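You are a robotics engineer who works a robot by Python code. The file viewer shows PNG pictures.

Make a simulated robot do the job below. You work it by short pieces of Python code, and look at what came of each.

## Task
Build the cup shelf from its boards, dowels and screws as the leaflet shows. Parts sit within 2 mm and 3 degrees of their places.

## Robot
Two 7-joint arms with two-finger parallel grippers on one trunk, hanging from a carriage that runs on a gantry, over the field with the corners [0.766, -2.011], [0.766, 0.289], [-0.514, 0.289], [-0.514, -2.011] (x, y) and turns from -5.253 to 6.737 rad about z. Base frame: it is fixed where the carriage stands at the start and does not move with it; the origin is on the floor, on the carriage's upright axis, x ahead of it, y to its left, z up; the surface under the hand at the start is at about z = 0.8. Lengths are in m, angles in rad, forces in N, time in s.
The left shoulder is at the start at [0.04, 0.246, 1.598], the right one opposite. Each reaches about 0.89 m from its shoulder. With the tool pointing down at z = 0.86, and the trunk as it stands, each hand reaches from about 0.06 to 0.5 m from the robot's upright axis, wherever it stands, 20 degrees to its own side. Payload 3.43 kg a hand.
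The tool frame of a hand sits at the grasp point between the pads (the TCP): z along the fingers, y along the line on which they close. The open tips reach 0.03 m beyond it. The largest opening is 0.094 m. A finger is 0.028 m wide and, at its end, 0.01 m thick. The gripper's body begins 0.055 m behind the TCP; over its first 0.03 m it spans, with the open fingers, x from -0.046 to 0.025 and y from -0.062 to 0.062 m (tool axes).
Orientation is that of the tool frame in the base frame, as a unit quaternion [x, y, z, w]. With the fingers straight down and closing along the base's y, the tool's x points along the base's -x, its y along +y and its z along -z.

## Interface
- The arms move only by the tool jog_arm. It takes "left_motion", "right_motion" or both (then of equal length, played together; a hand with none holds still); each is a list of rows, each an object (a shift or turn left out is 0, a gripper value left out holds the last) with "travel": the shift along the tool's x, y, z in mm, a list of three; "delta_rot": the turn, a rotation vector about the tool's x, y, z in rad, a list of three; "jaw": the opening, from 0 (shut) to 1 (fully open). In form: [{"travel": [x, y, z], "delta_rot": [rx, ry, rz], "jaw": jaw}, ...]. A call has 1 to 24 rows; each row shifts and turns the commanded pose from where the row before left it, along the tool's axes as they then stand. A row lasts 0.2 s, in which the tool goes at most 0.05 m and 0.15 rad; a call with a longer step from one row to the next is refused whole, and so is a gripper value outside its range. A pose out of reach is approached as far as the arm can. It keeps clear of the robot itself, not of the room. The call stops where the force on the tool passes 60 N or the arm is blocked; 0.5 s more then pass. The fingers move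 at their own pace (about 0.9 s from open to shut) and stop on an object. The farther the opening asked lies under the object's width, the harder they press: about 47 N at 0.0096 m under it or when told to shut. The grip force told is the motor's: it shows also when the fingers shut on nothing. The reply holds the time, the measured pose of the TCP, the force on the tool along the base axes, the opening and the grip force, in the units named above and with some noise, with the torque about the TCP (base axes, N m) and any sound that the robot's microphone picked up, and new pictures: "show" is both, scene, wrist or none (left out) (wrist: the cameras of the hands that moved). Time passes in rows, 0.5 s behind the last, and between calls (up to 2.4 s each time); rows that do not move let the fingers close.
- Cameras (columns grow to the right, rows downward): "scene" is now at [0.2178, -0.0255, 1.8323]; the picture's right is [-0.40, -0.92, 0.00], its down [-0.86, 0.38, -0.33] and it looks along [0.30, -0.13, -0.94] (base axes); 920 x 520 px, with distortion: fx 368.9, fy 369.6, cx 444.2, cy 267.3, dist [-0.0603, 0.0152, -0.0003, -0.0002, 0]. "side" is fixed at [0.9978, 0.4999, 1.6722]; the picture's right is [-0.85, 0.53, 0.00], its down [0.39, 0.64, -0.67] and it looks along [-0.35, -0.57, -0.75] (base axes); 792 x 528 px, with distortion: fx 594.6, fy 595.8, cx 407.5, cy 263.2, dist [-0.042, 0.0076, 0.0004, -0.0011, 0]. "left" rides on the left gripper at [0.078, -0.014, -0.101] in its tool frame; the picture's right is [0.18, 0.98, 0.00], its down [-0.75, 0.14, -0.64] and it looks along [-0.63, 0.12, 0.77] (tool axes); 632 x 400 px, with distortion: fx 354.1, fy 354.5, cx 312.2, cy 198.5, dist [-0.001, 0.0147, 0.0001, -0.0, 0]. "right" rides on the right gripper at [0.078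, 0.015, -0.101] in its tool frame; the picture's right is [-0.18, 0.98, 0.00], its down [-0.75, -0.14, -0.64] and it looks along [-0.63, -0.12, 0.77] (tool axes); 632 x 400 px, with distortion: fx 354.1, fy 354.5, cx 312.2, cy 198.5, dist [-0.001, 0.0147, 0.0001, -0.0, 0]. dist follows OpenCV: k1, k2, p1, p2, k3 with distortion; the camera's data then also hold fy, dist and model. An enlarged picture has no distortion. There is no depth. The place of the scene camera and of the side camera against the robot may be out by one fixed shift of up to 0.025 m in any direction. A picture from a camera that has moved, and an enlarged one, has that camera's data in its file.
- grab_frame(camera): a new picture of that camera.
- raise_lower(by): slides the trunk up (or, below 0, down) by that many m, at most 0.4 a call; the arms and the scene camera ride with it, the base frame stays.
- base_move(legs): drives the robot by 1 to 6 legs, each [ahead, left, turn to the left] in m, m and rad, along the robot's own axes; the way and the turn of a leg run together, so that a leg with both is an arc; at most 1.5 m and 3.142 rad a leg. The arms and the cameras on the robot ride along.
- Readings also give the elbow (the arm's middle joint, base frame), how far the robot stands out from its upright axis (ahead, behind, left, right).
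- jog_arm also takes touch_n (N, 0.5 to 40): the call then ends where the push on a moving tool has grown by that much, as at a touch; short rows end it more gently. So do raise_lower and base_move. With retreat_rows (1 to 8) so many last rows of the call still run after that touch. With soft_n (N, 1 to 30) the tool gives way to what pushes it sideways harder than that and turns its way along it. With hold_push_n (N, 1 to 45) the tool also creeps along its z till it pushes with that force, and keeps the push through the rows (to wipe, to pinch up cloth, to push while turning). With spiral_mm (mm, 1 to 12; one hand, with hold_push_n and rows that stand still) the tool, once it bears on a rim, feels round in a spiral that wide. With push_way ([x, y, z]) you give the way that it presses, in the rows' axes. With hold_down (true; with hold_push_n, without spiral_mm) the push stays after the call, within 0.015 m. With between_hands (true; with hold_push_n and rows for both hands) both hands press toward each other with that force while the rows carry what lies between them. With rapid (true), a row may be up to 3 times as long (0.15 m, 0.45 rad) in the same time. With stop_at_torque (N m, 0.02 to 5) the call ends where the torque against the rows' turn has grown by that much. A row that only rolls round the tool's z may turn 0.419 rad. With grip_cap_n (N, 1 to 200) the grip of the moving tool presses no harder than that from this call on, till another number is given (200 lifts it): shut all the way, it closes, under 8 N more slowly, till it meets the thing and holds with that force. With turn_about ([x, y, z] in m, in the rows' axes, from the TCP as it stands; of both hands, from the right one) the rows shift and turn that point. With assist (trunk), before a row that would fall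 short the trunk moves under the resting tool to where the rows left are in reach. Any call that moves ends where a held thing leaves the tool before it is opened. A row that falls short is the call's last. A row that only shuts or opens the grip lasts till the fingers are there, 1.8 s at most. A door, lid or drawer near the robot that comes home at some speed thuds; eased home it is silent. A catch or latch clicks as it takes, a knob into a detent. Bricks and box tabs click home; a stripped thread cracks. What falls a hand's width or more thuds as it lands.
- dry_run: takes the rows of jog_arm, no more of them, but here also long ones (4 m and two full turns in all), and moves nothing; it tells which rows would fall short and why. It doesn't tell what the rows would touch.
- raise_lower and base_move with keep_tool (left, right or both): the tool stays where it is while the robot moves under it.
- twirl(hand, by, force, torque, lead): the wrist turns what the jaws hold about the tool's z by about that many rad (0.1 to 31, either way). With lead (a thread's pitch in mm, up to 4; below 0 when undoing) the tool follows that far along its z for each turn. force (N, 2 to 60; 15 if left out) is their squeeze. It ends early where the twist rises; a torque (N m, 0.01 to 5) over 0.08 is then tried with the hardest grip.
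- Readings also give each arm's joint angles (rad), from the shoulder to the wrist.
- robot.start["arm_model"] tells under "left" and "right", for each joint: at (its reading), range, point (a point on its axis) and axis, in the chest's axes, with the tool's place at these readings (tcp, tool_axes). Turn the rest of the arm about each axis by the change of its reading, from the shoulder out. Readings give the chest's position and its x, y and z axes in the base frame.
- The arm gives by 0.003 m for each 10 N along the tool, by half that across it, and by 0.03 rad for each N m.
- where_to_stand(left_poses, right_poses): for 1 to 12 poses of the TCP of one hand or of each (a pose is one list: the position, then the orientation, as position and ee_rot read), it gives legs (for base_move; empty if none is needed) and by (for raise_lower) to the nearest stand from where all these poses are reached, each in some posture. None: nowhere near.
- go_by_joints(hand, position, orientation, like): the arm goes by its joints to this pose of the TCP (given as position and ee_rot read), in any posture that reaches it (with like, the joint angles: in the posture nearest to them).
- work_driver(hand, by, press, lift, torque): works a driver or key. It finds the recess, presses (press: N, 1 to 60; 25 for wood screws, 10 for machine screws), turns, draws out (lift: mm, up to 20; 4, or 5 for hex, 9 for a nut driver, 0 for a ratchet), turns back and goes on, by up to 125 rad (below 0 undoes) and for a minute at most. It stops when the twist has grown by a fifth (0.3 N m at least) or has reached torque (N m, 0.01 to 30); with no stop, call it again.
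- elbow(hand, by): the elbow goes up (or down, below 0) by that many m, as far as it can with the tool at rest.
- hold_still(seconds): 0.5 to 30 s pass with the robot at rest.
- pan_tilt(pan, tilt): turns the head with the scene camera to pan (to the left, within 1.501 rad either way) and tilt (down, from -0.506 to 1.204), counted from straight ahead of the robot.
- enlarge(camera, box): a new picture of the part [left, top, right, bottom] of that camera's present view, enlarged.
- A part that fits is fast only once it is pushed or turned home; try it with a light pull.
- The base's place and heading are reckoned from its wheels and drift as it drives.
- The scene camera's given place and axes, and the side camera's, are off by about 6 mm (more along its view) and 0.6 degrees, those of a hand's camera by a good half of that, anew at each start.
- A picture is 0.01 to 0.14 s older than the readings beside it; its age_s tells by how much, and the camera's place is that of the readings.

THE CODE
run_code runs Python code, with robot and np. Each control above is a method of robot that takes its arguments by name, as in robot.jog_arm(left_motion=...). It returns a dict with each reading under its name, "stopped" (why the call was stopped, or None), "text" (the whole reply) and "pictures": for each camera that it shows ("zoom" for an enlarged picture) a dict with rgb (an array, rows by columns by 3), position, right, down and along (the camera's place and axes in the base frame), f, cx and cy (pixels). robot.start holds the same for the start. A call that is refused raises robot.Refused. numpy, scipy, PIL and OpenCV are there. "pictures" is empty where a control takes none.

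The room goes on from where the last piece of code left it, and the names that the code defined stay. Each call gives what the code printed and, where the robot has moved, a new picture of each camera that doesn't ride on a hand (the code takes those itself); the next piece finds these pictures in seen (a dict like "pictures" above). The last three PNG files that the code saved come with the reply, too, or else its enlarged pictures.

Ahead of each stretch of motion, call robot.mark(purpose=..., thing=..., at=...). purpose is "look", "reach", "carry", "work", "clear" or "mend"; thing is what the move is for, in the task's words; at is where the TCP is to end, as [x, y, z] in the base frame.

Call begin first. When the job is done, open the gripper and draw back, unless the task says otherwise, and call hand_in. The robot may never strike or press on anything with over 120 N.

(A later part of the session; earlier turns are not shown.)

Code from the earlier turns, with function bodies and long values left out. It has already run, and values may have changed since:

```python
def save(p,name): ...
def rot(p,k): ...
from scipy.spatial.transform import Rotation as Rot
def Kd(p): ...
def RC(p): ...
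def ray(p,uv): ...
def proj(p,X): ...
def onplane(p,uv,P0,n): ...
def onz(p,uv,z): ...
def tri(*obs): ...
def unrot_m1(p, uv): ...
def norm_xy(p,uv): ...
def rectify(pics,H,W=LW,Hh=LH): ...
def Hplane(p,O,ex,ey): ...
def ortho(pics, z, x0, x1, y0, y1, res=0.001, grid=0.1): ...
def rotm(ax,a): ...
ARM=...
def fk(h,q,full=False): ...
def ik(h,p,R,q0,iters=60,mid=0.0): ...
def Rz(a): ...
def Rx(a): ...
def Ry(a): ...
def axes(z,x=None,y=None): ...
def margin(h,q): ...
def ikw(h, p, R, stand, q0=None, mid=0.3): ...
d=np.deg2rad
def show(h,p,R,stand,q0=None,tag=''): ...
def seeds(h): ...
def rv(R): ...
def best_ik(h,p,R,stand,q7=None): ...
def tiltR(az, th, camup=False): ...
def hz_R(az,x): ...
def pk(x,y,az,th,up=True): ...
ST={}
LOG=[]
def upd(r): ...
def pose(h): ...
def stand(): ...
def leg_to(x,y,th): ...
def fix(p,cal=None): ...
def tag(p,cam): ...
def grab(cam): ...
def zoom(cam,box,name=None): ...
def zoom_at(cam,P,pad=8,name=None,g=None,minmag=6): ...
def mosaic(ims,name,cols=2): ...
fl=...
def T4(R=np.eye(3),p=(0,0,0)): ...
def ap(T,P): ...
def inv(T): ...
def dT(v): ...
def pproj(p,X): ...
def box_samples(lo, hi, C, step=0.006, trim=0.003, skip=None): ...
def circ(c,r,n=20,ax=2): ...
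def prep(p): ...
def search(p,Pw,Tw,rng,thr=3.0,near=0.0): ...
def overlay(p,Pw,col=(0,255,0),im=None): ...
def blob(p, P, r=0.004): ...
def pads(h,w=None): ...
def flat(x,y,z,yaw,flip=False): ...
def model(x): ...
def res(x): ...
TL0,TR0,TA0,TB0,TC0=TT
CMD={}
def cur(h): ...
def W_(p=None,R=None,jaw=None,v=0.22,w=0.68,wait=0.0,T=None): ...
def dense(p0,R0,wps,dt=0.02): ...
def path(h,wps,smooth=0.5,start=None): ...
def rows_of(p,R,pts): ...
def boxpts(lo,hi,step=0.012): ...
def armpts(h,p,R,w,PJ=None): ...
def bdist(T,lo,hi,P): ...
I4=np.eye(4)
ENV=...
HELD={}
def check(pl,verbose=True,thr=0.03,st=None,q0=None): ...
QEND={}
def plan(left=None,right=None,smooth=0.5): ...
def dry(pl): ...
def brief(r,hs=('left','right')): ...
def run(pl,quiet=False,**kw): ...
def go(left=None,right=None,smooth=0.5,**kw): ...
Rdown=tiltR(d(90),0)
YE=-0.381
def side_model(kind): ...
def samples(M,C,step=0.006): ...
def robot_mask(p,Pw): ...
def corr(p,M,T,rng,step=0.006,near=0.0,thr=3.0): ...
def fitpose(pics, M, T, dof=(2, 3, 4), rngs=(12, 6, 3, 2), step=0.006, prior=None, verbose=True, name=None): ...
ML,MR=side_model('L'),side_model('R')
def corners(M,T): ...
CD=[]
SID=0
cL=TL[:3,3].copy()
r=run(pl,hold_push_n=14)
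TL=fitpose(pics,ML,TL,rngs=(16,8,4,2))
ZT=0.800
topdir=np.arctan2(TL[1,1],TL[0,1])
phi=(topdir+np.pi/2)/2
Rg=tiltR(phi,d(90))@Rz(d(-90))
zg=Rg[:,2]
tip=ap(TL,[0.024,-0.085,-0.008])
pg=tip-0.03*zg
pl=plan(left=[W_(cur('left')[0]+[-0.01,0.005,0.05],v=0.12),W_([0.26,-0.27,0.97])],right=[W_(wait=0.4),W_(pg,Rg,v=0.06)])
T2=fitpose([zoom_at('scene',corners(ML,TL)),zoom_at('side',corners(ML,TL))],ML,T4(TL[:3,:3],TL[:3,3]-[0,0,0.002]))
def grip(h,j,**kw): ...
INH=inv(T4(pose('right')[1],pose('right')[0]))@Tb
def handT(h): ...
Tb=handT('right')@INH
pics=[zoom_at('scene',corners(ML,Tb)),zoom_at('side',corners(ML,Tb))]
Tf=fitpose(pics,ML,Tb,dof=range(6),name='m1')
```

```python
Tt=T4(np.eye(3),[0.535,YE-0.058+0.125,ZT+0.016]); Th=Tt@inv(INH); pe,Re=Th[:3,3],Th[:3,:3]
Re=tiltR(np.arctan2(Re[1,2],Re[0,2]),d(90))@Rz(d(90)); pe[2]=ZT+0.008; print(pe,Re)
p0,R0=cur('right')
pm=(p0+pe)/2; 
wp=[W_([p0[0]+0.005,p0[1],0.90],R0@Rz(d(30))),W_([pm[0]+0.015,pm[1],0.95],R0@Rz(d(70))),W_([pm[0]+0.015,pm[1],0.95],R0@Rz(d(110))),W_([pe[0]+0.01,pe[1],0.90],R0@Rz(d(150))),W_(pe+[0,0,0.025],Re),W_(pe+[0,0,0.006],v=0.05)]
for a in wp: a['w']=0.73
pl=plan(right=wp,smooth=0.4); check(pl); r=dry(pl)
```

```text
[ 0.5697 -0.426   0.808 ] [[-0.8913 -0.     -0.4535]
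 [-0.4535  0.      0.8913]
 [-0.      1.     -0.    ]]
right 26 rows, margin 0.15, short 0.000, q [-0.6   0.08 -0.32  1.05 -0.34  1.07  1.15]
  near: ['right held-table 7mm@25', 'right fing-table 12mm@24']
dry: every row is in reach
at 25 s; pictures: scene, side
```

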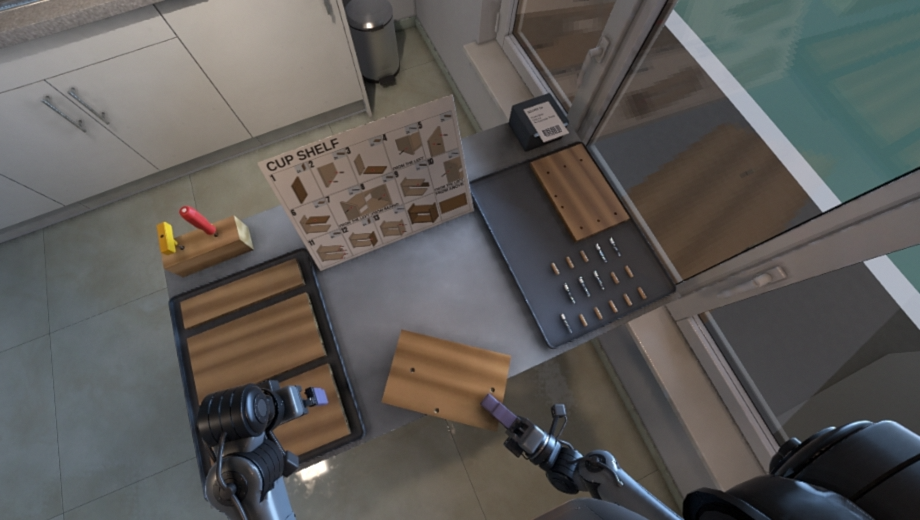

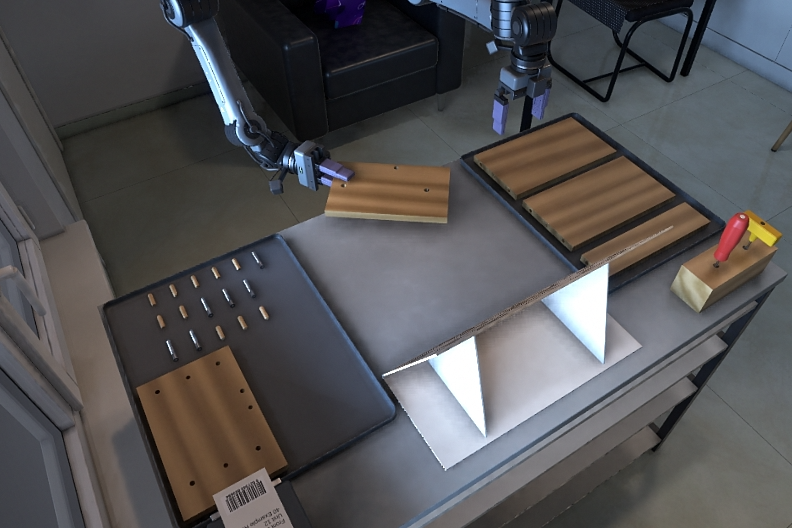

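```python
wp=wp[:4]+[W_(pe+[0,0,0.03],Re)]
for a in wp: a['w']=0.73
pl=plan(right=wp,smooth=0.4); check(pl)
robot.mark(purpose='carry',thing='left side board',at=[float(v) for v in pe])
run(pl)
Tb=handT('right')@INH
pics=[zoom_at('scene',corners(ML,Tb)),zoom_at('side',corners(ML,Tb))]
Tf=fitpose(pics,ML,Tb,dof=range(6),rngs=(20,10,5,2),name='m1'); print(np.rad2deg(rv(Tf[:3,:3]@Tb[:3,:3].T)),Tf[:3,3]-Tb[:3,3])
```

```text
right 24 rows, margin 0.15, short 0.000, q [-0.68  0.09 -0.29  1.2  -0.35  1.    1.16]
  near: ['right fing-table 22mm@23', 'right held-table 30mm@0']
right p [ 0.5711 -0.4248  0.8384] F [-0.2, 0.8, -5.1] T [-0.52, -0.15, -0.02] w 0.0200 gf 47 q [-0.61 -0.11  0.17  1.01 -1.13  0.81  0.59] | off mm [1.4 1.2 0.4] mrad [ 3.  1. -3.]
   ['time: 30.5', "right joints allow a turn about the tool's z of: [1.396, -5.411]"] stopped: None chest z 1.4374
   scene 177 pts, median |e| 0.52 px
   side 256 pts, median |e| 0.23 px
  pose [ 0.5336 -0.3148  0.8411] euler zyx deg [ 0.51 -0.23 -0.14]
[-0.3624 -0.3257  0.6589] [-0.0032 -0.002  -0.0065]
at 31 s; pictures: scene, side, m1.png
```

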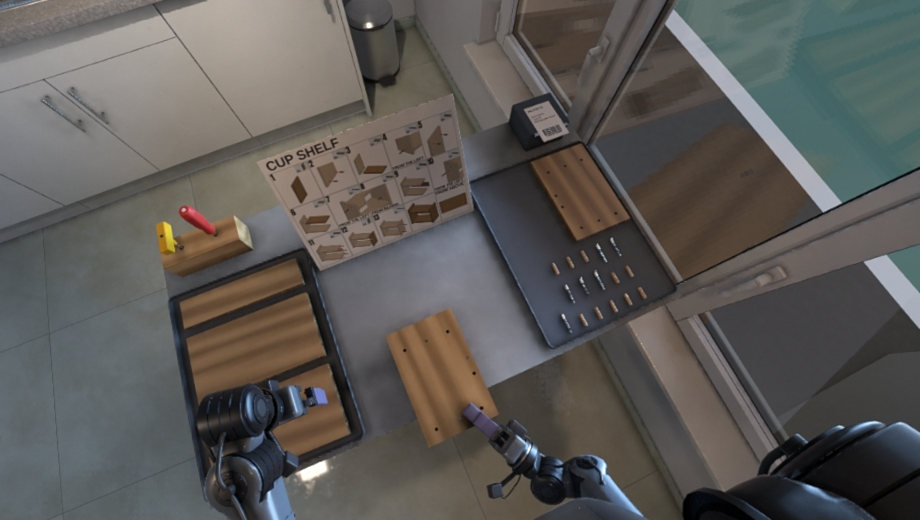

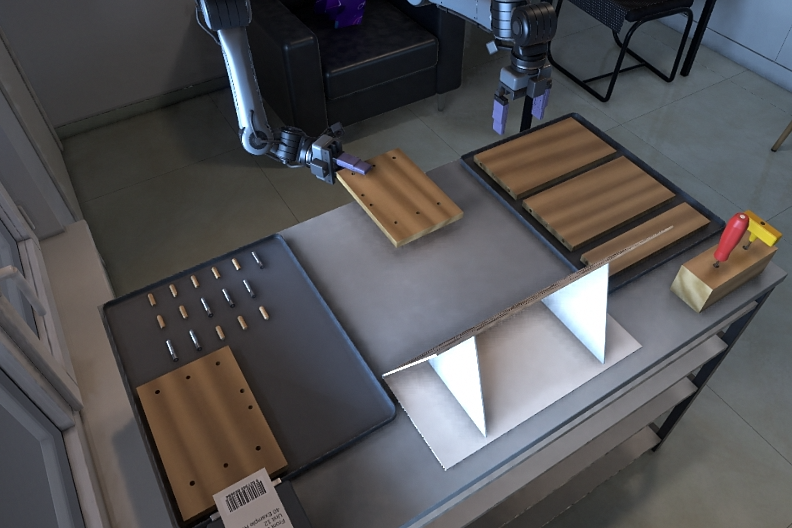

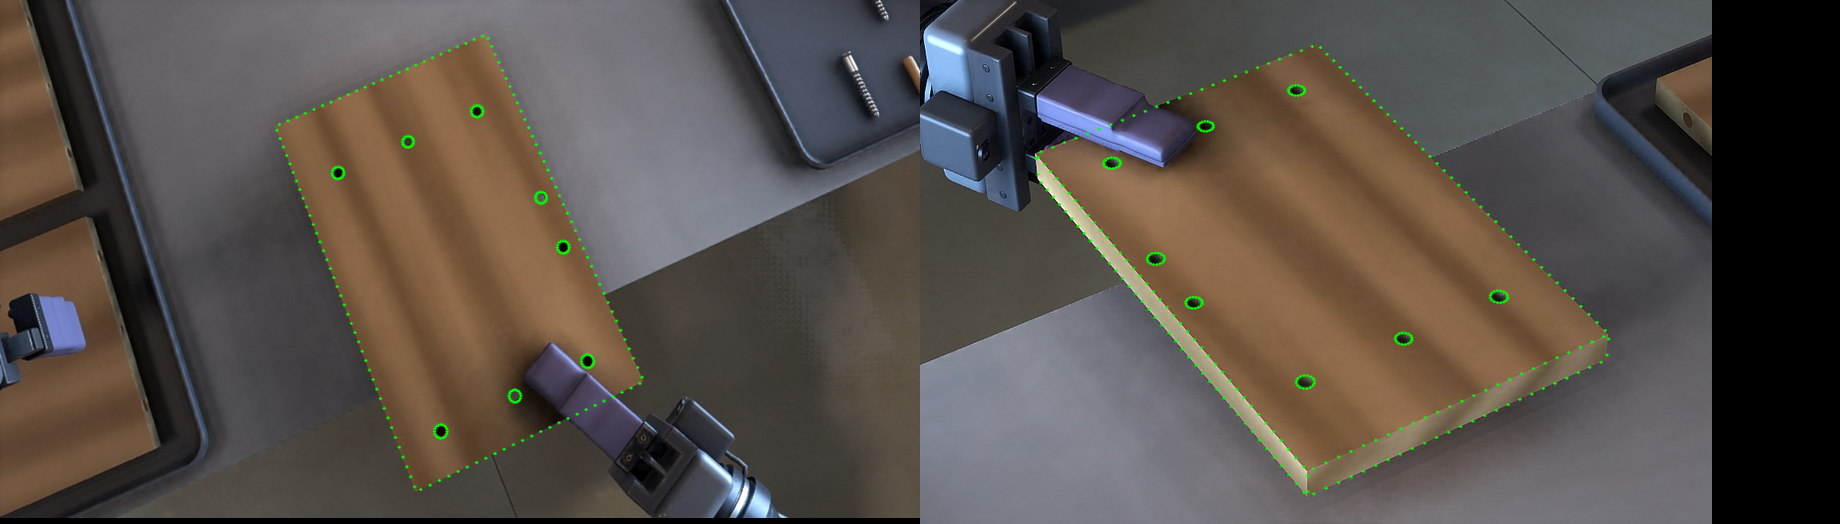

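```python
CD.append((pics,ML,Tf.copy(),SID))
pl=plan(right=[W_(pe+[0,0,0.001],v=0.04)],left=[W_([0.48,-0.30,0.93]),W_([0.534,-0.31,0.875],v=0.12)]); check(pl)
run(pl)
HELD.clear()
robot.mark(purpose='clear',thing='left side board',at=[0.62,-0.53,0.83])
grip('right',0.45)
gr=grab('right')
TL=T4(Rz(d(0.5)),[0.5336,-0.3148,0.814])
pics=[zoom_at('scene',corners(ML,TL)),zoom_at('side',corners(ML,TL)),zoom('left',[100,0,632,300])]
TL=fitpose(pics,ML,TL,name='m1'); CD.append((pics,ML,TL.copy(),SID))
```

```text
left 11 rows, margin 0.22, short 0.000, q [-0.05  0.07 -0.94  1.65  0.12 -1.57  0.83]
right 11 rows, margin 0.33, short 0.000, q [-0.57  0.03 -0.18  0.96 -0.66  1.06  0.91]
  near: ['right held-table 2mm@6', 'right fing-table 12mm@3', 'L/R fing-held 27mm@10']
left p [ 0.5335 -0.3111  0.874 ] F [0.6, 0.4, -0.6] T [-0.03, 0.0, 0.02] w 0.0938 gf 0 q [-0.05  0.07 -0.9   1.65 -0.11 -1.57  1.01] | off mm [-0.5 -1.1 -1. ] mrad [0. 3. 0.]
right p [ 0.5717 -0.4248  0.8095] F [-0.9, 0.5, -3.5] T [-0.38, -0.08, -0.06] w 0.0200 gf 47 q [-0.47 -0.03  0.04  0.77 -1.1   0.99  0.54] | off mm [2.  1.2 0.5] mrad [ 7.  2. -2.]
   ['time: 33.0', "left joints allow a turn about the tool's z of: [5.236, -3.316]", "right joints allow a turn about the tool's z of: [2.793, -5.585]"] stopped: None chest z 1.4374
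right p [ 0.572  -0.4247  0.8094] F [0.8, 0.0, 0.8] T [-0.03, 0.0, -0.01] w 0.0419 gf 0 q [-0.47 -0.03  0.03  0.76 -1.1   0.99  0.54] | off mm [2.3 1.3 0.4] mrad [ 6.  1. -5.]
   ['time: 34.5', "right joints allow a turn about the tool's z of: [2.793, -5.585]"] stopped: None chest z 1.4374
   scene 125 pts, median |e| 0.68 px
   side 206 pts, median |e| 0.22 px
   left 10 pts, median |e| 0.92 px
  pose [ 0.5339 -0.314   0.814 ] euler zyx deg [0.47 0.   0.  ]
at 34 s; pictures: scene, side, m1.png
```

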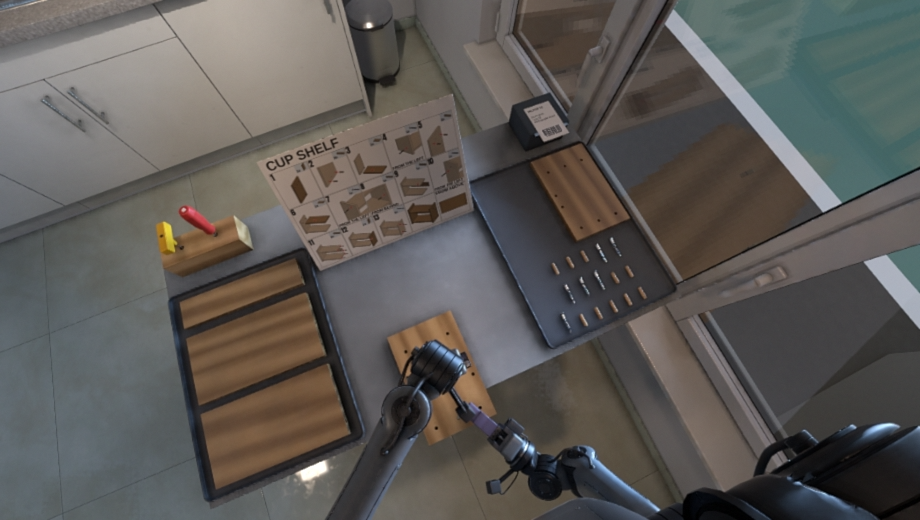

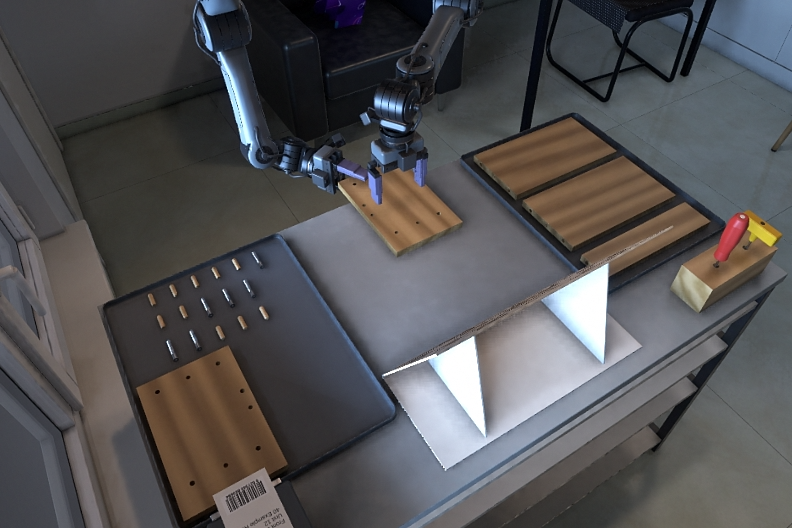

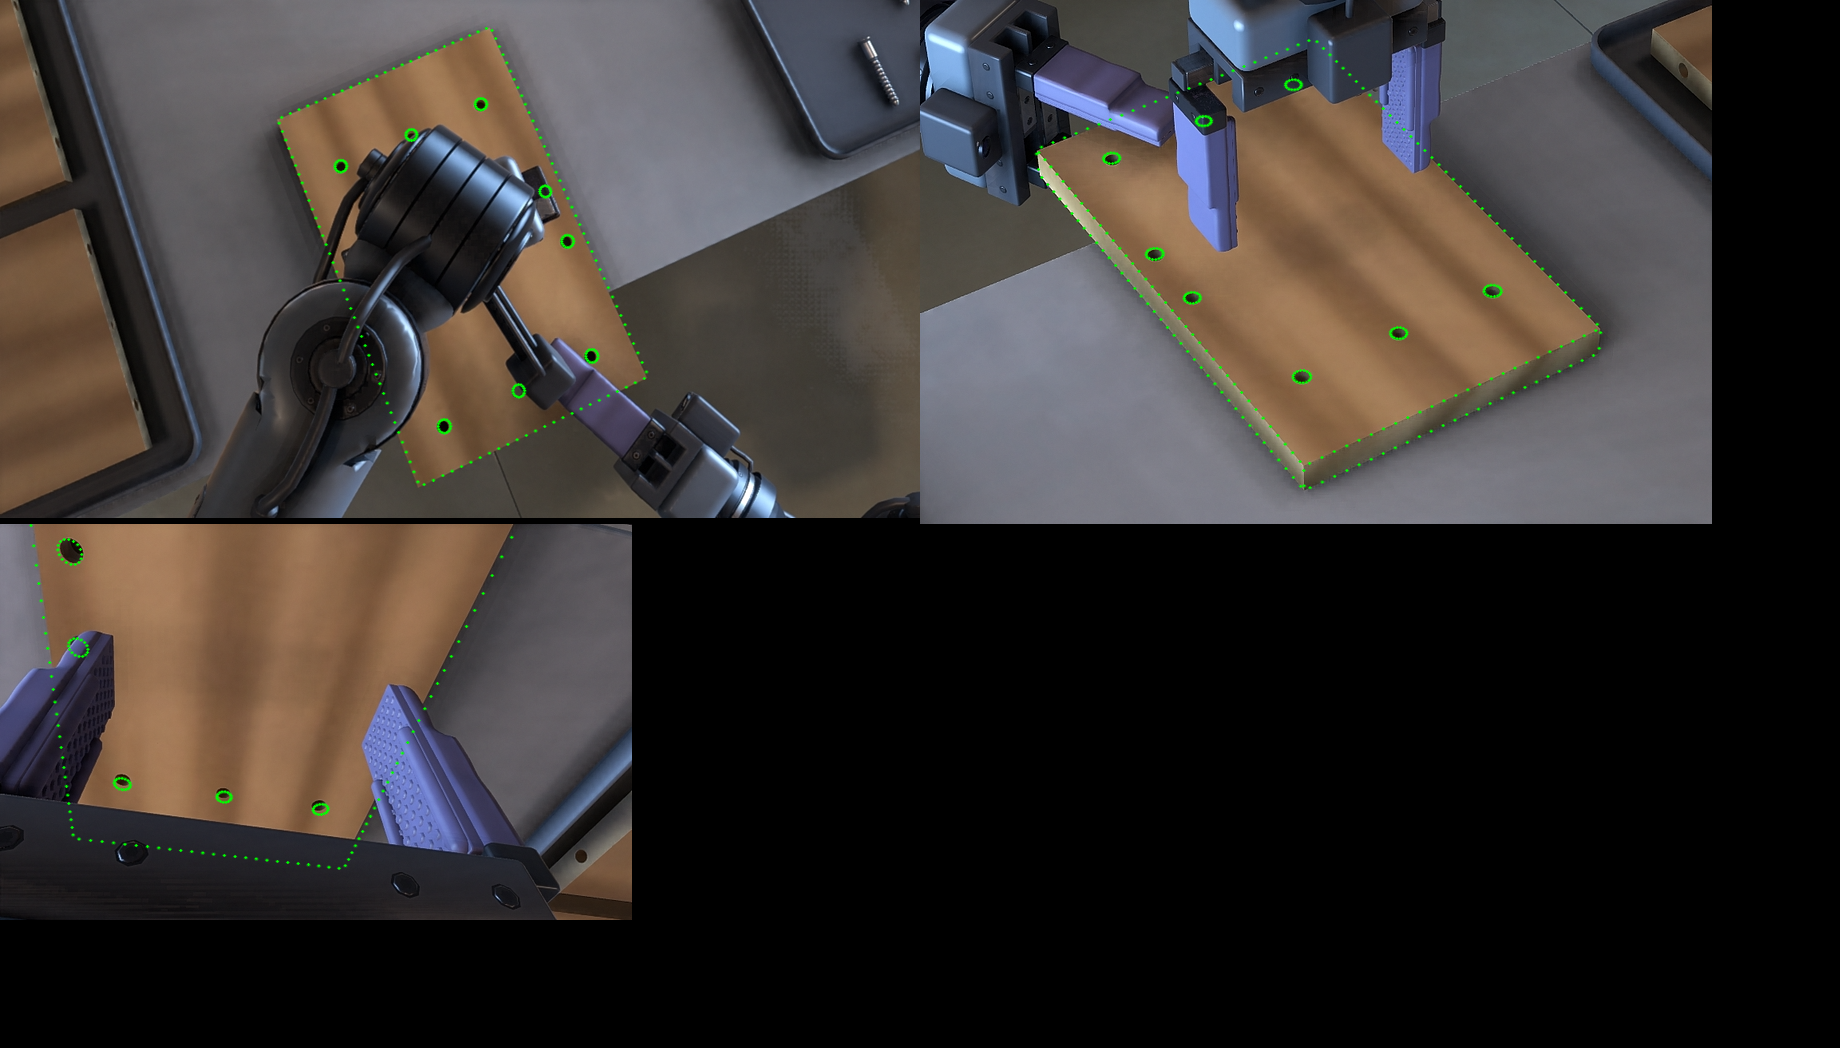

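```python
def simq(h,pts,q,st=None,kmid=0.0,knom=0.0,qn=None,W=None,sub=2):
    st=st or stand(); Rb=Rz(st[2]); c=np.array([st[0],st[1],st[3]]); A=ARM[h]; lo,hi=A['rng'][:,0]+0.02,A['rng'][:,1]-0.02
    q=np.array(q,float); out=[]; W=np.ones(7) if W is None else W; qn=A['at'] if qn is None else qn
    for p,R,j in pts:
        pl_,Rl=Rb.T@(p-c),Rb.T@R
        for it in range(5):
            pos,Rt,P,X=fk(h,q,True); e=np.r_[pl_-pos,0.3*rv(Rl@Rt.T)]; J=np.r_[np.cross(X,pos-P).T,0.3*X.T]; w=W.copy()
            for _ in range(3):
                Jw=J*w; Ji=Jw.T@np.linalg.inv(Jw@Jw.T+1e-4*np.eye(6)); dq=w*(Ji@e)
                if it==0:
                    u=(q-(lo+hi)/2)/((hi-lo)/2); g=-kmid*u**5+knom*(qn-q); dq=dq+w*((np.eye(7)-Ji@Jw)@g)
                bad=((q+dq<lo)&(dq<0))|((q+dq>hi)&(dq>0))
                if not bad.any(): break
                w[bad]=0
            q=np.clip(q+np.clip(dq,-0.4,0.4),lo,hi)
        pos,Rt=fk(h,q); out.append(np.r_[q,np.linalg.norm(pl_-pos)+0.1*np.linalg.norm(rv(Rl@Rt.T))])
    return np.array(out)
p0=np.array([0.6116,-0.4245,0.838]); pts=path('right',wp,0.4,start=(p0,Rg))
for km,kn in ((0,0),(0.05,0),(0,0.02),(0,0.05)):
    print(km,kn,np.round(simq('right',pts,[-0.69,0.11,-0.15,1.2,-0.54,1.0,-2.05],kmid=km,knom=kn)[-1],2))
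print('real -0.61 -0.11 0.17 1.01 -1.13 0.81 0.59')
pts=path('right',[W_([0.77,-0.30,0.93],tiltR(d(105),d(40))@Rz(d(-40))),W_([0.68,-0.48,0.89],tiltR(d(120),d(72))@Rz(d(-72))),W_([0.637,-0.4586,0.806],tiltR(d(120),d(90))@Rz(d(-90)))],start=(np.array([0.795,-0.084,0.8915]),Rdown))
for km,kn in ((0,0),(0.05,0),(0,0.02),(0,0.05)):
    print(km,kn,np.round(simq('right',pts,ARM['right']['at'],kmid=km,knom=kn)[-1],2))
print('real -0.6 0.2 -0.25 0.97 -0.57 1.18 -2.09')
hw=zoom('scene',[535,228,665,342]); sw=zoom('side',[135,243,285,368])
save(ortho([hw],0.808,0.80,1.15,-0.40,-0.15,res=0.0004,grid=0.05),'m1.png'); save(ortho([sw],0.808,0.80,1.15,-0.40,-0.15,res=0.0004,grid=0.05),'m2.png')
```

```text
0 0 [-0.57 -0.15  0.28  0.94 -1.27  0.73  0.48  0.  ]
0.05 0 [-0.6  -0.12  0.2   0.99 -1.17  0.79  0.56  0.  ]
0 0.02 [-0.58 -0.14  0.24  0.97 -1.22  0.76  0.52  0.  ]
0 0.05 [-0.6  -0.12  0.19  0.99 -1.16  0.79  0.57  0.  ]
real -0.61 -0.11 0.17 1.01 -1.13 0.81 0.59
0 0 [-0.59  0.18 -0.22  0.96 -0.65  1.16 -2.15  0.  ]
0.05 0 [-0.6   0.19 -0.24  0.97 -0.58  1.17 -2.1   0.  ]
0 0.02 [-0.61  0.2  -0.26  0.99 -0.54  1.17 -2.06  0.  ]
0 0.05 [-0.62  0.22 -0.32  1.01 -0.39  1.18 -1.94  0.  ]
real -0.6 0.2 -0.25 0.97 -0.57 1.18 -2.09
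at 34 s; pictures: m1.png, m2.png
```

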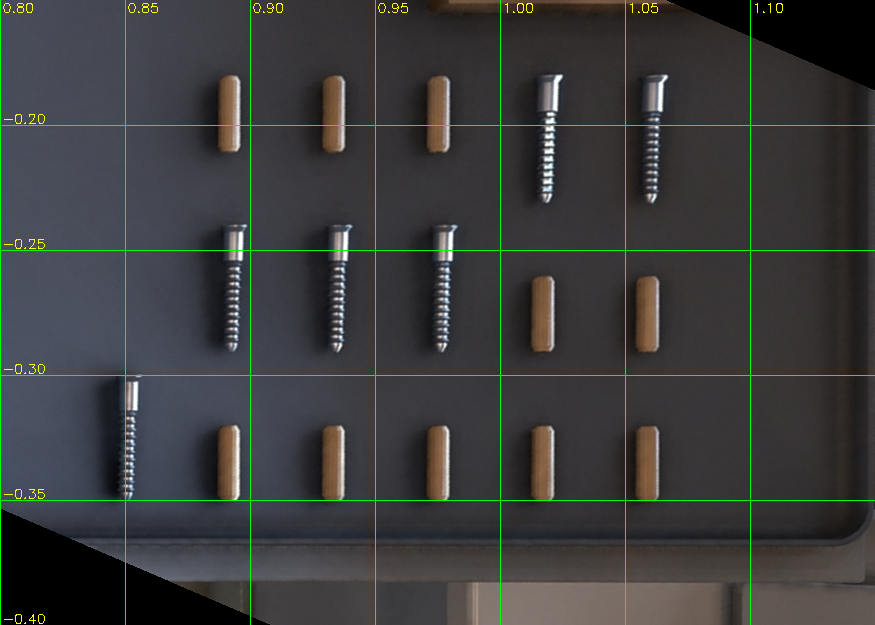

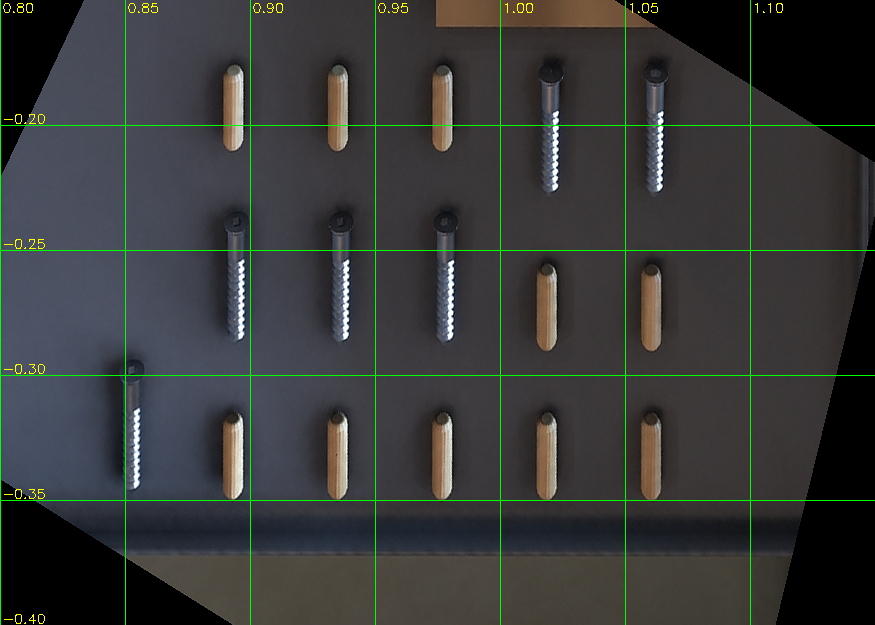

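```python
MS={'left':[],'right':[]}; GF={}
def sense(hs=('left','right')):
    for h in hs:
        g=grab(h); GF[h]=g; p,R=pose(h); MS[h].append((R.T@(g['C0']-p),g['R0']@R))
def mount(h):
    c=np.mean([m[0] for m in MS[h]],0); R=Rot.from_matrix([m[1] for m in MS[h]]).mean().as_matrix(); return c,R
def tool_of(g):
    c,Rm=mount(g['cam']); R=g['R0'].T@Rm; return g['C0']-R@c,R
def true(h):
    if h not in GF or GF[h]['t']!=ST['time']: sense([h])
    return tool_of(GF[h])
def handT(h): p,R=true(h); return T4(R,p)
_upd=upd
def upd(r):
    _upd(r); sense(); return r
for grp in CD:
    for p in grp[0]:
        if p['cam'] in MS:
            L=[l for l in LOG if l['time']==p['t']][-1]; h=p['cam']; R=Rot.from_quat(L[h+'_ee_rot']).as_matrix(); MS[h].append((R.T@(p['C0']-np.array(L[h+'_position'])),p['R0']@R))
sense()
def check(pl,verbose=True,thr=0.03,st=None,q0=None):
    from scipy.spatial.distance import cdist
    st=st or stand(); Rb=Rz(st[2]); c=np.array([st[0],st[1],st[3]]); rep={}; AP={}
    n=max(len(v) for v in pl.values())
    for h in ('left','right'):
        pts=pl.get(h) or [cur(h)+(None,)]; w=ST[h+'_grip_width']; AP[h]=[]
        Q=simq(h,pts,(q0 or {}).get(h,ST[h+'_joint angles']),st,kmid=0.04,knom=0.01)
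        for i,(p,R,j) in enumerate(pts):
            PJ=fk(h,Q[i,:7],True)[2]@Rb.T+c
            if j is not None and h not in HELD: w=w+np.clip(j*0.094-w,-0.021,0.021)
            parts=armpts(h,p,R,w,PJ)
            if h in HELD: parts['held']=(HELD[h]@R.T+p,0)
            AP[h].append(parts)
            if h in pl:
                for pn,(P,r) in parts.items():
                    for en,(T,lo,hi) in ENV.items():
                        dd=bdist(T,lo,hi,P).min()-r; k=(h,pn,en)
                        if dd<thr and dd<rep.get(k,(9,))[0]: rep[k]=(dd,i)
        mg=np.array([margin(h,q[:7]) for q in Q])
        if h in pl and verbose: print(h,len(pts),'rows, margin %.2f (j%d@%d), short %.3f, q'%(mg.min(),mg.min(0).argmin()+1,mg.min(1).argmin(),Q[:,7].max()),np.round(Q[-1,:7],2),'elbow',np.round(PJ[3],2))
        QEND[h]=Q[-1,:7]
    for i in range(n):
        a=AP['left'][min(i,len(AP['left'])-1)];b=AP['right'][min(i,len(AP['right'])-1)]
        for an,(P,r) in a.items():
            for bn,(P2,r2) in b.items():
                dd=cdist(P,P2).min()-r-r2;k=('L/R',an,bn)
                if dd<thr and dd<rep.get(k,(9,))[0]: rep[k]=(dd,i)
    if verbose: print('  near:',['%s %s-%s %.0fmm@%d'%(k+(v[0]*1000,v[1])) for k,v in sorted(rep.items(),key=lambda a:a[1])])
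    return rep
def brief(r,hs=('left','right')):
    for h in hs:
        p,R=true(h); s='%s p %s F %s T %s w %.4f gf %.0f q %s'%(h,p,ST[h+'_wrist_force'],ST[h+'_wrist_torque'],ST[h+'_grip_width'],ST[h+'_grip_force'],np.round(ST[h+'_joint angles'],2))
        if h in CMD: s+=' | off mm %s mrad %s'%(np.round(1000*(p-CMD[h][0]),1),np.round(1000*rv(R@CMD[h][1].T)))
        print(s)
    ex=[l for l in r['text'].split('\n') if not l.startswith(('left_','right_','trunk travel','robot x','stands out','chest ','head pan','left joints allow','right joints allow'))]
    print('  ',ex,'chest z',ST['chest position'][2])
def cur(h): return CMD.get(h) or true(h)
p0,R0=cur('right'); pl=plan(left=[W_([0.534,-0.31,0.856],v=0.06),W_([0.534,-0.31,0.8465],v=0.03)],right=[W_(p0-0.075*R0[:,2],v=0.1)]); check(pl)
robot.mark(purpose='reach',thing='left side board',at=[0.534,-0.31,0.846])
run(pl)
robot.mark(purpose='carry',thing='left side board',at=[0.54,-0.22,0.846])
go(left=[W_(wait=0.4),W_([0.54,-0.218,0.8465],v=0.07)],hold_push_n=12)
for h in MS: print(h,np.array([m[0] for m in MS[h]]),mount(h))
```

```text
left 7 rows, margin 0.45 (j6@0), short 0.000, q [-0.04  0.06 -0.9   1.56 -0.09 -1.49  0.99] elbow [ 0.25 -0.53  1.1 ]
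right 7 rows, margin 0.36 (j5@2), short 0.000, q [-0.53  0.08 -0.14  0.71 -1.07  1.22  0.53] elbow [ 0.76 -0.68  1.13]
  near: ['right fing-table 15mm@0', 'left fing-table 16mm@5']
left p [ 0.5325 -0.3121  0.847 ] F [-0.8, -1.4, 2.4] T [-0.01, -0.03, 0.02] w 0.0937 gf 0 q [-0.04  0.06 -0.9   1.57 -0.11 -1.49  1.01] | off mm [-1.5 -2.1  0.5] mrad [ 0.  1. -0.]
right p [ 0.6058 -0.4922  0.8111] F [0.9, 0.7, -0.1] T [0.0, -0.06, -0.02] w 0.0419 gf 0 q [-0.52  0.09 -0.14  0.7  -1.1   1.23  0.5 ] | off mm [2.1 0.7 2.1] mrad [ 6.  2. -5.]
   ['time: 36.3'] chest z 1.4374
left p [ 0.5412 -0.2199  0.8459] F [0.7, -3.8, 9.8] T [-0.03, 0.1, -0.02] w 0.0937 gf 0 q [ 0.11 -0.08 -0.74  1.34 -0.16 -1.47  0.9 ] | off mm [ 1.2 -1.9 -0.6] mrad [-1.  0. -4.]
   ['time: 38.8'] chest z 1.4373
left [[ 0.0771 -0.0142 -0.1007]
 [ 0.0771 -0.0142 -0.1007]
 [ 0.0765 -0.0135 -0.1014]
 [ 0.0791 -0.0137 -0.0994]
 [ 0.0791 -0.0137 -0.0994]
 [ 0.0776 -0.0136 -0.1013]
 [ 0.0772 -0.015  -0.0995]] (array([ 0.0777, -0.014 , -0.1003]), array([[ 0.1829,  0.9831, -0.0005],
       [-0.7539,  0.14  , -0.6419],
       [-0.631 ,  0.1178,  0.7668]]))
right [[ 0.0775  0.0137 -0.1007]
 [ 0.0782  0.0145 -0.101 ]
 [ 0.0758  0.0158 -0.1006]
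 [ 0.0758  0.0159 -0.1006]] (array([ 0.0768,  0.0149, -0.1007]), array([[-0.1826,  0.9832, -0.0006],
       [-0.7547, -0.1405, -0.6408],
       [-0.6301, -0.1165,  0.7677]]))
at 39 s; pictures: scene, side
```

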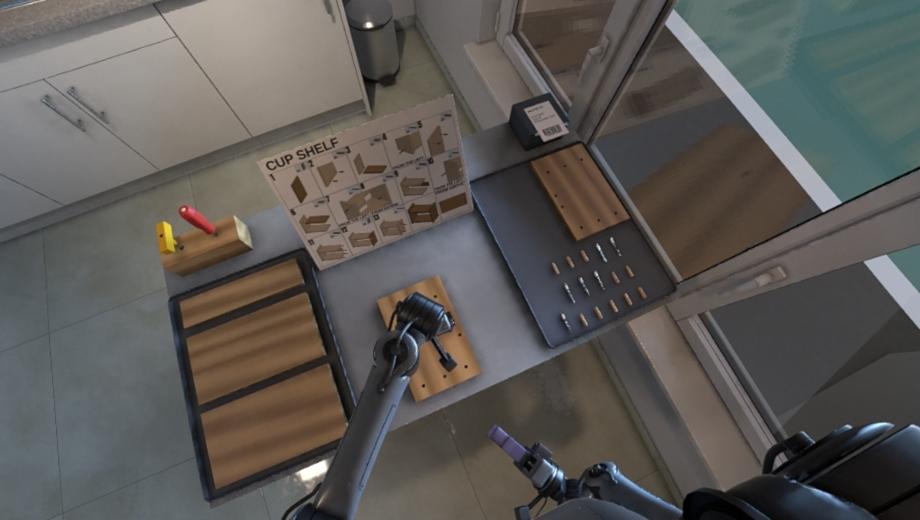

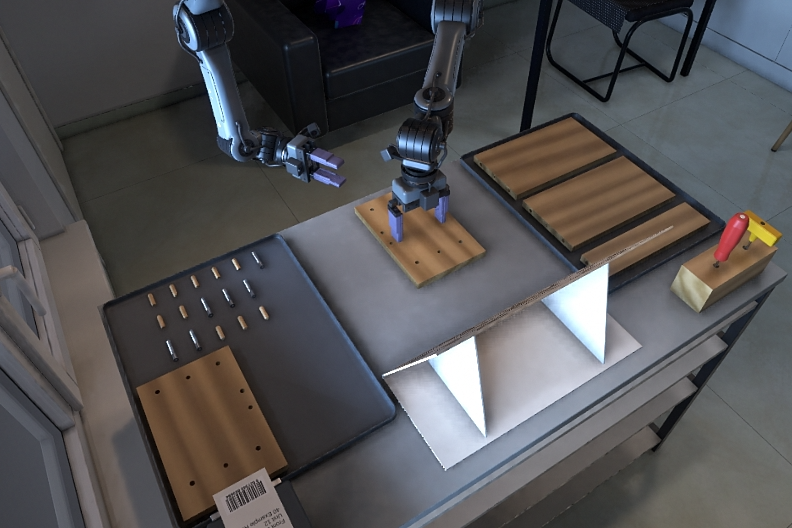

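```python
ZF=0.804
ENV['trayR']=(I4,[0.785,-0.368,ZT],[1.152,0.11,ZF]); ENV['rimR']=(I4,[0.785,-0.370,ZT],[1.152,-0.362,0.816]); ENV['rimRl']=(I4,[0.783,-0.370,ZT],[0.791,0.11,0.816])
ENV['trayL']=(I4,[-0.02,-0.37,ZT],[0.335,0.11,0.82]); ENV['sideR']=(T4(TR0[:3,:3],[1.0547,-0.0289,0.82]),*MR['boxes'][0])
TL=T4(Rz(d(0.3)),[0.542,-0.222,0.816]); ENV['sideL']=(TL,*ML['boxes'][0])
def pickpose(rear,az,th,a,c=0.0005):
    # rear: centre of the held end on the floor plane; lowest finger corner lies a beyond it
    R=tiltR(az,th,True); u=np.array([np.cos(az),np.sin(az),0]); corner=np.array([rear[0],rear[1],ZF+c])+a*u
    return corner-R@np.array([-0.014,0,0.03]),R
pp,Rp=pickpose([0.893,-0.210],d(90),d(55),0.005); print(pp)
def TR_(az,th,roll): return tiltR(d(az),d(th))@Rz(d(roll))
wr=[W_([0.68,-0.50,0.90],TR_(110,80,20)),W_([0.78,-0.42,0.95],TR_(100,70,-60)),W_([0.87,-0.31,0.93],TR_(92,60,-135)),W_(pp+[0,-0.01,0.035],Rp,jaw=0.28)]
for a in wr: a['w']=0.73
CMD['left']=(true('left')[0]+[0,0,-0.003],true('left')[1])
pl=plan(left=[W_(true('left')[0]+[-0.005,0,0.05],v=0.12),W_([0.25,-0.27,0.97],Rdown)],right=wr,smooth=0.4); check(pl); dry(pl)
```

```text
[ 0.893  -0.2215  0.8332]
left 34 rows, margin 0.21 (j6@11), short 0.000, q [-0.38 -0.05  0.04  2.17 -0.14 -1.79  0.08] elbow [ 0.26 -0.63  1.11]
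right 34 rows, margin 0.02 (j1@15), short 0.000, q [-0.64  0.43  0.07  1.71 -0.06 -0.11 -2.7 ] elbow [ 0.88 -0.69  1.17]
  near: ['left fing-sideL 2mm@0', 'left fing-table 18mm@0']
dry: every row is in reach
at 39 s; pictures: scene, side
```

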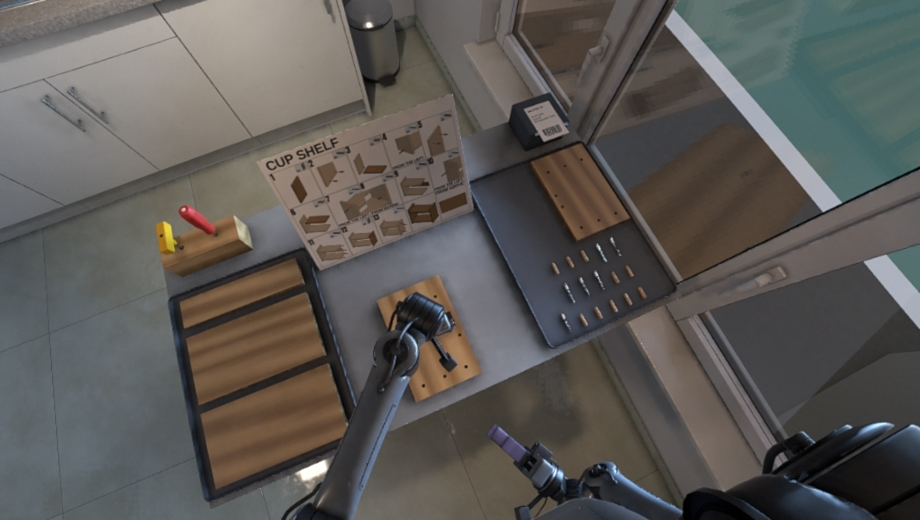

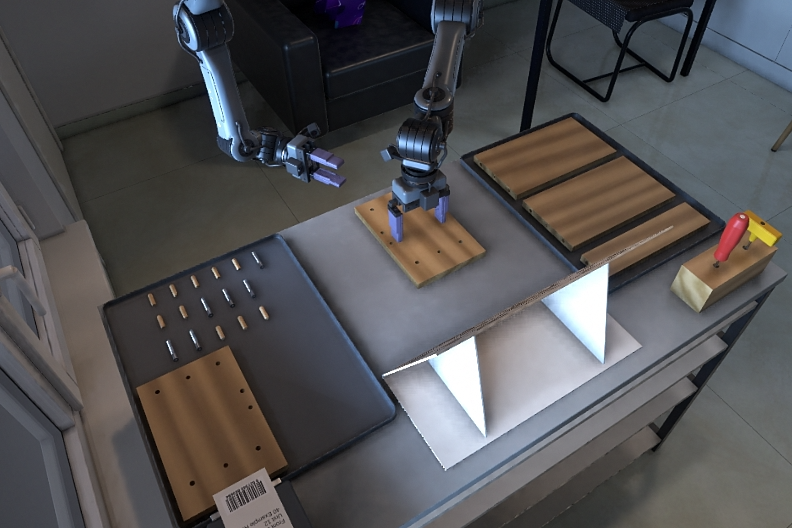

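```python
wr=[W_([0.65,-0.43,0.91],TR_(110,75,40)),W_([0.76,-0.27,0.95],TR_(100,62,-50)),W_([0.87,-0.22,0.91],TR_(92,57,-135)),W_(pp+[0,-0.006,0.03],Rp,jaw=0.28)]
for a in wr: a['w']=0.73
pl=plan(left=[W_(true('left')[0]+[-0.005,0,0.05],v=0.12),W_([0.25,-0.27,0.97],Rdown)],right=wr,smooth=0.4); check(pl); r=dry(pl)
if 'every row' in r['text']:
    robot.mark(purpose='reach',thing='dowel',at=[float(v) for v in pp])
    run(pl)
    mosaic([GF['right'],zoom('right',[200,40,440,192])],'m1')
```

```text
left 34 rows, margin 0.21 (j6@11), short 0.000, q [-0.38 -0.05  0.04  2.17 -0.14 -1.79  0.08] elbow [ 0.26 -0.63  1.11]
right 34 rows, margin 0.14 (j2@7), short 0.000, q [-0.62  0.57 -0.08  1.68  0.09 -0.1  -2.58] elbow [ 0.92 -0.67  1.19]
  near: ['left fing-sideL 2mm@0', 'left fing-table 18mm@0']
dry: every row is in reach
left p [ 0.2482 -0.2719  0.9684] F [-1.3, 0.9, 0.7] T [0.01, -0.05, 0.01] w 0.0938 gf 0 q [-0.36 -0.19  0.19  2.16 -0.49 -1.8   0.24] | off mm [-1.8 -1.9 -1.6] mrad [ 1.  0. -0.]
right p [ 0.8959 -0.2295  0.8645] F [0.2, 0.1, 0.7] T [0.02, 0.01, -0.02] w 0.0261 gf 0 q [-0.63  0.56 -0.07  1.68  0.08 -0.09 -2.59] | off mm [ 2.9 -2.   1.3] mrad [6. 2. 2.]
   ['time: 46.9'] chest z 1.4382
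at 47 s; pictures: scene, side, m1.png
```

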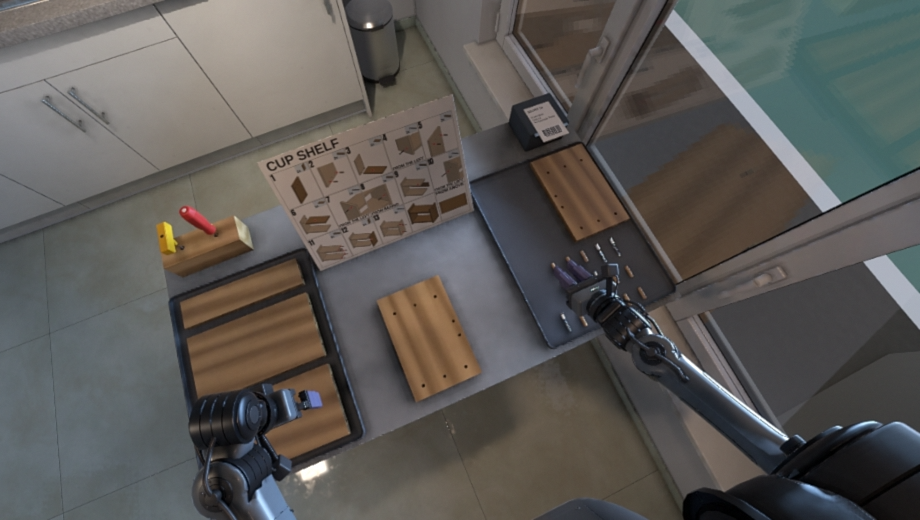

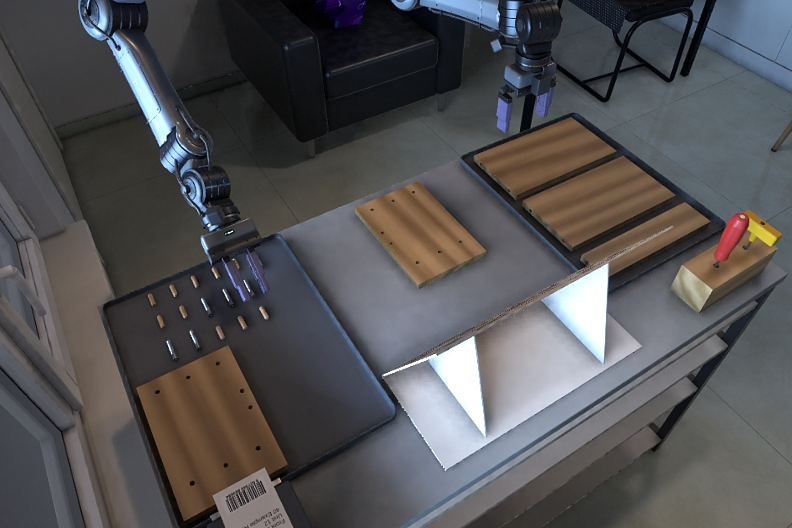

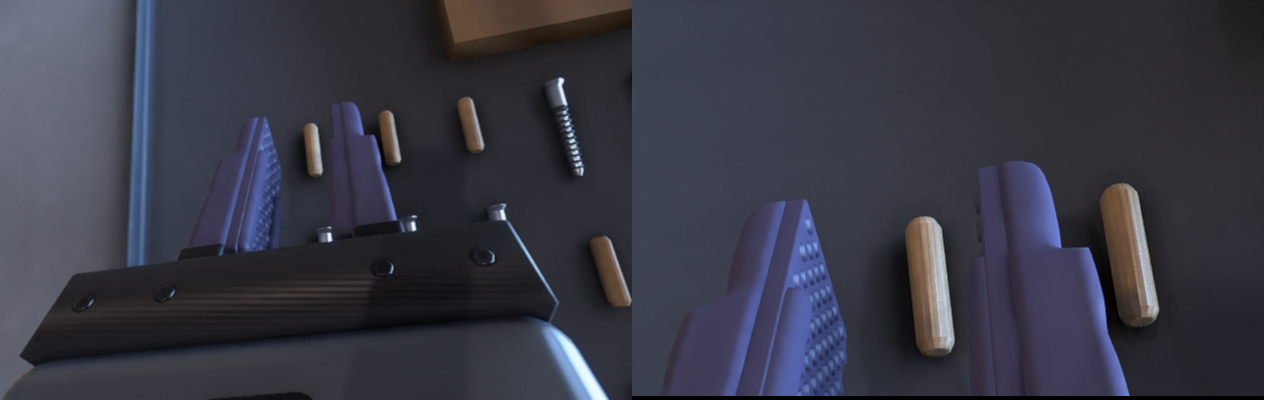

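```python
from scipy.spatial import ConvexHull
def rings(prof,n=32):
    a=np.linspace(0,2*np.pi,n,endpoint=False); return np.vstack([np.c_[r*np.cos(a),r*np.sin(a),np.full(n,z)] for r,z in prof])
MD=dict(boxes=[],hulls=[rings([(0.0027,-0.015),(0.004,-0.013),(0.004,0.013),(0.0027,0.015)])],step=0.0008)
def hull_samples(V,C,step):
    w=V.mean(0)-C; R=axes(w,x=np.cross(w,[0.3,0.5,0.81])); Q=(V-C)@R; h=ConvexHull(Q[:,:2]/Q[:,2:]).vertices; P=[];Tn=[]
    for i,j in zip(h,np.roll(h,-1)):
        e=V[j]-V[i];L=np.linalg.norm(e); n=max(1,int(round(L/step))); P.append(V[i]+e*((np.arange(n)+0.5)/n)[:,None]);Tn.append(np.tile(e/L,(n,1)))
    return np.vstack(P),np.vstack(Tn)
def samples(M,C,step=0.006):
    P=[];Tn=[]; step=M.get('step',step)
    for lo,hi in M['boxes']:
        a,b=box_samples(lo,hi,C,step);P.append(a);Tn.append(b)
    for V in M.get('hulls',[]):
        a,b=hull_samples(V,C,M.get('hstep',0.0008));P.append(a);Tn.append(b)
    for a,b in M.get('lines',[]):
        a,b=np.array(a),np.array(b);L=np.linalg.norm(b-a);n=max(2,int(L/step));P.append(np.linspace(a,b,n));Tn.append(np.tile((b-a)/L,(n,1)))
    for c,r,ax,sg in M.get('holes',[]):
        v=C-np.array(c)
        if sg*v[ax]>0.2*np.linalg.norm(v): a,b=circ(c,r,20,ax);P.append(a);Tn.append(b)
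    P,Tn=np.vstack(P),np.vstack(Tn); keep=np.ones(len(P),bool)
    for lo,hi in M['boxes']+M.get('occ',[]): keep&=~hidden(P,C,np.array(lo)+2e-4,np.array(hi)-2e-4)
    return P[keep],Tn[keep]
def hidden(P,C,lo,hi):
    D=C-P; D=np.where(np.abs(D)<1e-9,1e-9,D); t1=(lo-P)/D;t2=(hi-P)/D; tn=np.minimum(t1,t2).max(1);tf=np.maximum(t1,t2).min(1); return (tn<tf)&(tf>0)&(tn<1)
def state_at(t): return [l for l in LOG if l['time']==t][-1]
def hand_occ(p,Pw,m=0.0007):
    L=state_at(p['t']); out=np.zeros(len(Pw),bool)
    for h in ('left','right'):
        if p['cam']==h: pt,Rt=tool_of(p)
        else: pt,Rt=np.array(L[h+'_position']),Rot.from_quat(L[h+'_ee_rot']).as_matrix()
        mm=m if p['cam']==h else 0.003
        P=(Pw-pt)@Rt;C=(p['position']-pt)@Rt;w=L[h+'_grip_width']/2
        bx=[([-0.025,-0.062,-0.085],[0.025,0.062,-0.055]),([-0.035,-0.06,-0.115],[0.035,0.06,-0.078])]
        if p['cam']!=h: bx+=[([-0.046,-0.022,-0.11],[-0.02,0.022,-0.055]),([-0.05,-0.05,-0.24],[0.05,0.05,-0.11]),([0.06,-0.04,-0.14],[0.115,0.04,-0.085])]
        for s in (-1,1):
            for x,y0,y1,z0,z1 in ((0.014,w,w+0.0105,0.005,0.0305),(0.016,w-0.0025,w+0.018,-0.055,0.007)):
                bx.append(([-x,min(s*y0,s*y1),z0],[x,max(s*y0,s*y1),z1]))
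        for lo,hi in bx: out|=hidden(P,C,np.array(lo)-mm,np.array(hi)+mm)
    return out
def corr(p,M,T,rng,step=0.006,near=0.0,thr=2.5):
    Po,To=samples(M,ap(inv(T),p['position']),step); Pw=ap(T,Po)
    uv,n,ok=search(p,Pw,To@T[:3,:3].T,rng,thr=thr,near=near); robot_mask(p,Pw[:1])
    i=np.clip(np.round(uv).astype(int),0,np.array(p['rgb'].shape[1::-1])-1)
    if M.get('wood',True): ok&=p['wood'][i[:,1],i[:,0]]
    if M.get('handocc',True): ok&=~hand_occ(p,Pw)
    return Po[ok],uv[ok],n[ok]
def corners(M,T): return ap(T,np.vstack([np.array(np.meshgrid(*zip(lo,hi))).reshape(3,-1).T for lo,hi in M['boxes']]+M.get('hulls',[])))
def pad_model(w,sides=(-1,1)):
    L=[]
    for s in sides: L+=[([-0.012,s*w/2,0.03],[0.012,s*w/2,0.03]),([0.014,s*w/2,0.009],[0.014,s*w/2,0.028])]
    return dict(boxes=[],lines=L,step=0.001,wood=False,handocc=False)
gr=GF['right']; fz=zoom('right',[235,92,375,181])
Th=handT('right')
ims=[overlay(fix(fz),ap(Th,samples(pad_model(ST['right_grip_width']),np.zeros(3))[0]))]
for p in fl[2:]+fl[:2]:
    pt,Rt=tool_of(p); ims.append(overlay(fix(p),ap(T4(Rt,pt),samples(pad_model(0.0938),np.zeros(3))[0])))
Td=T4(axes((0,1,0),x=(1,0,0)),[0.893,-0.195,0.808]); dz=zoom_at('right',corners(MD,Td))
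Td=fitpose([dz],MD,Td,dof=(2,3,4),rngs=(30,15,6,3)); ims.append(overlay(fix(dz),ap(Td,samples(MD,ap(inv(Td),dz['position']))[0])))
mosaic(ims,'m1',3)
```

```text
right 36 pts, median |e| 0.20 px
  pose [ 0.8925 -0.1914  0.808 ] euler zyx deg [  0.04   0.   -90.  ]
at 47 s; pictures: m1.png
```

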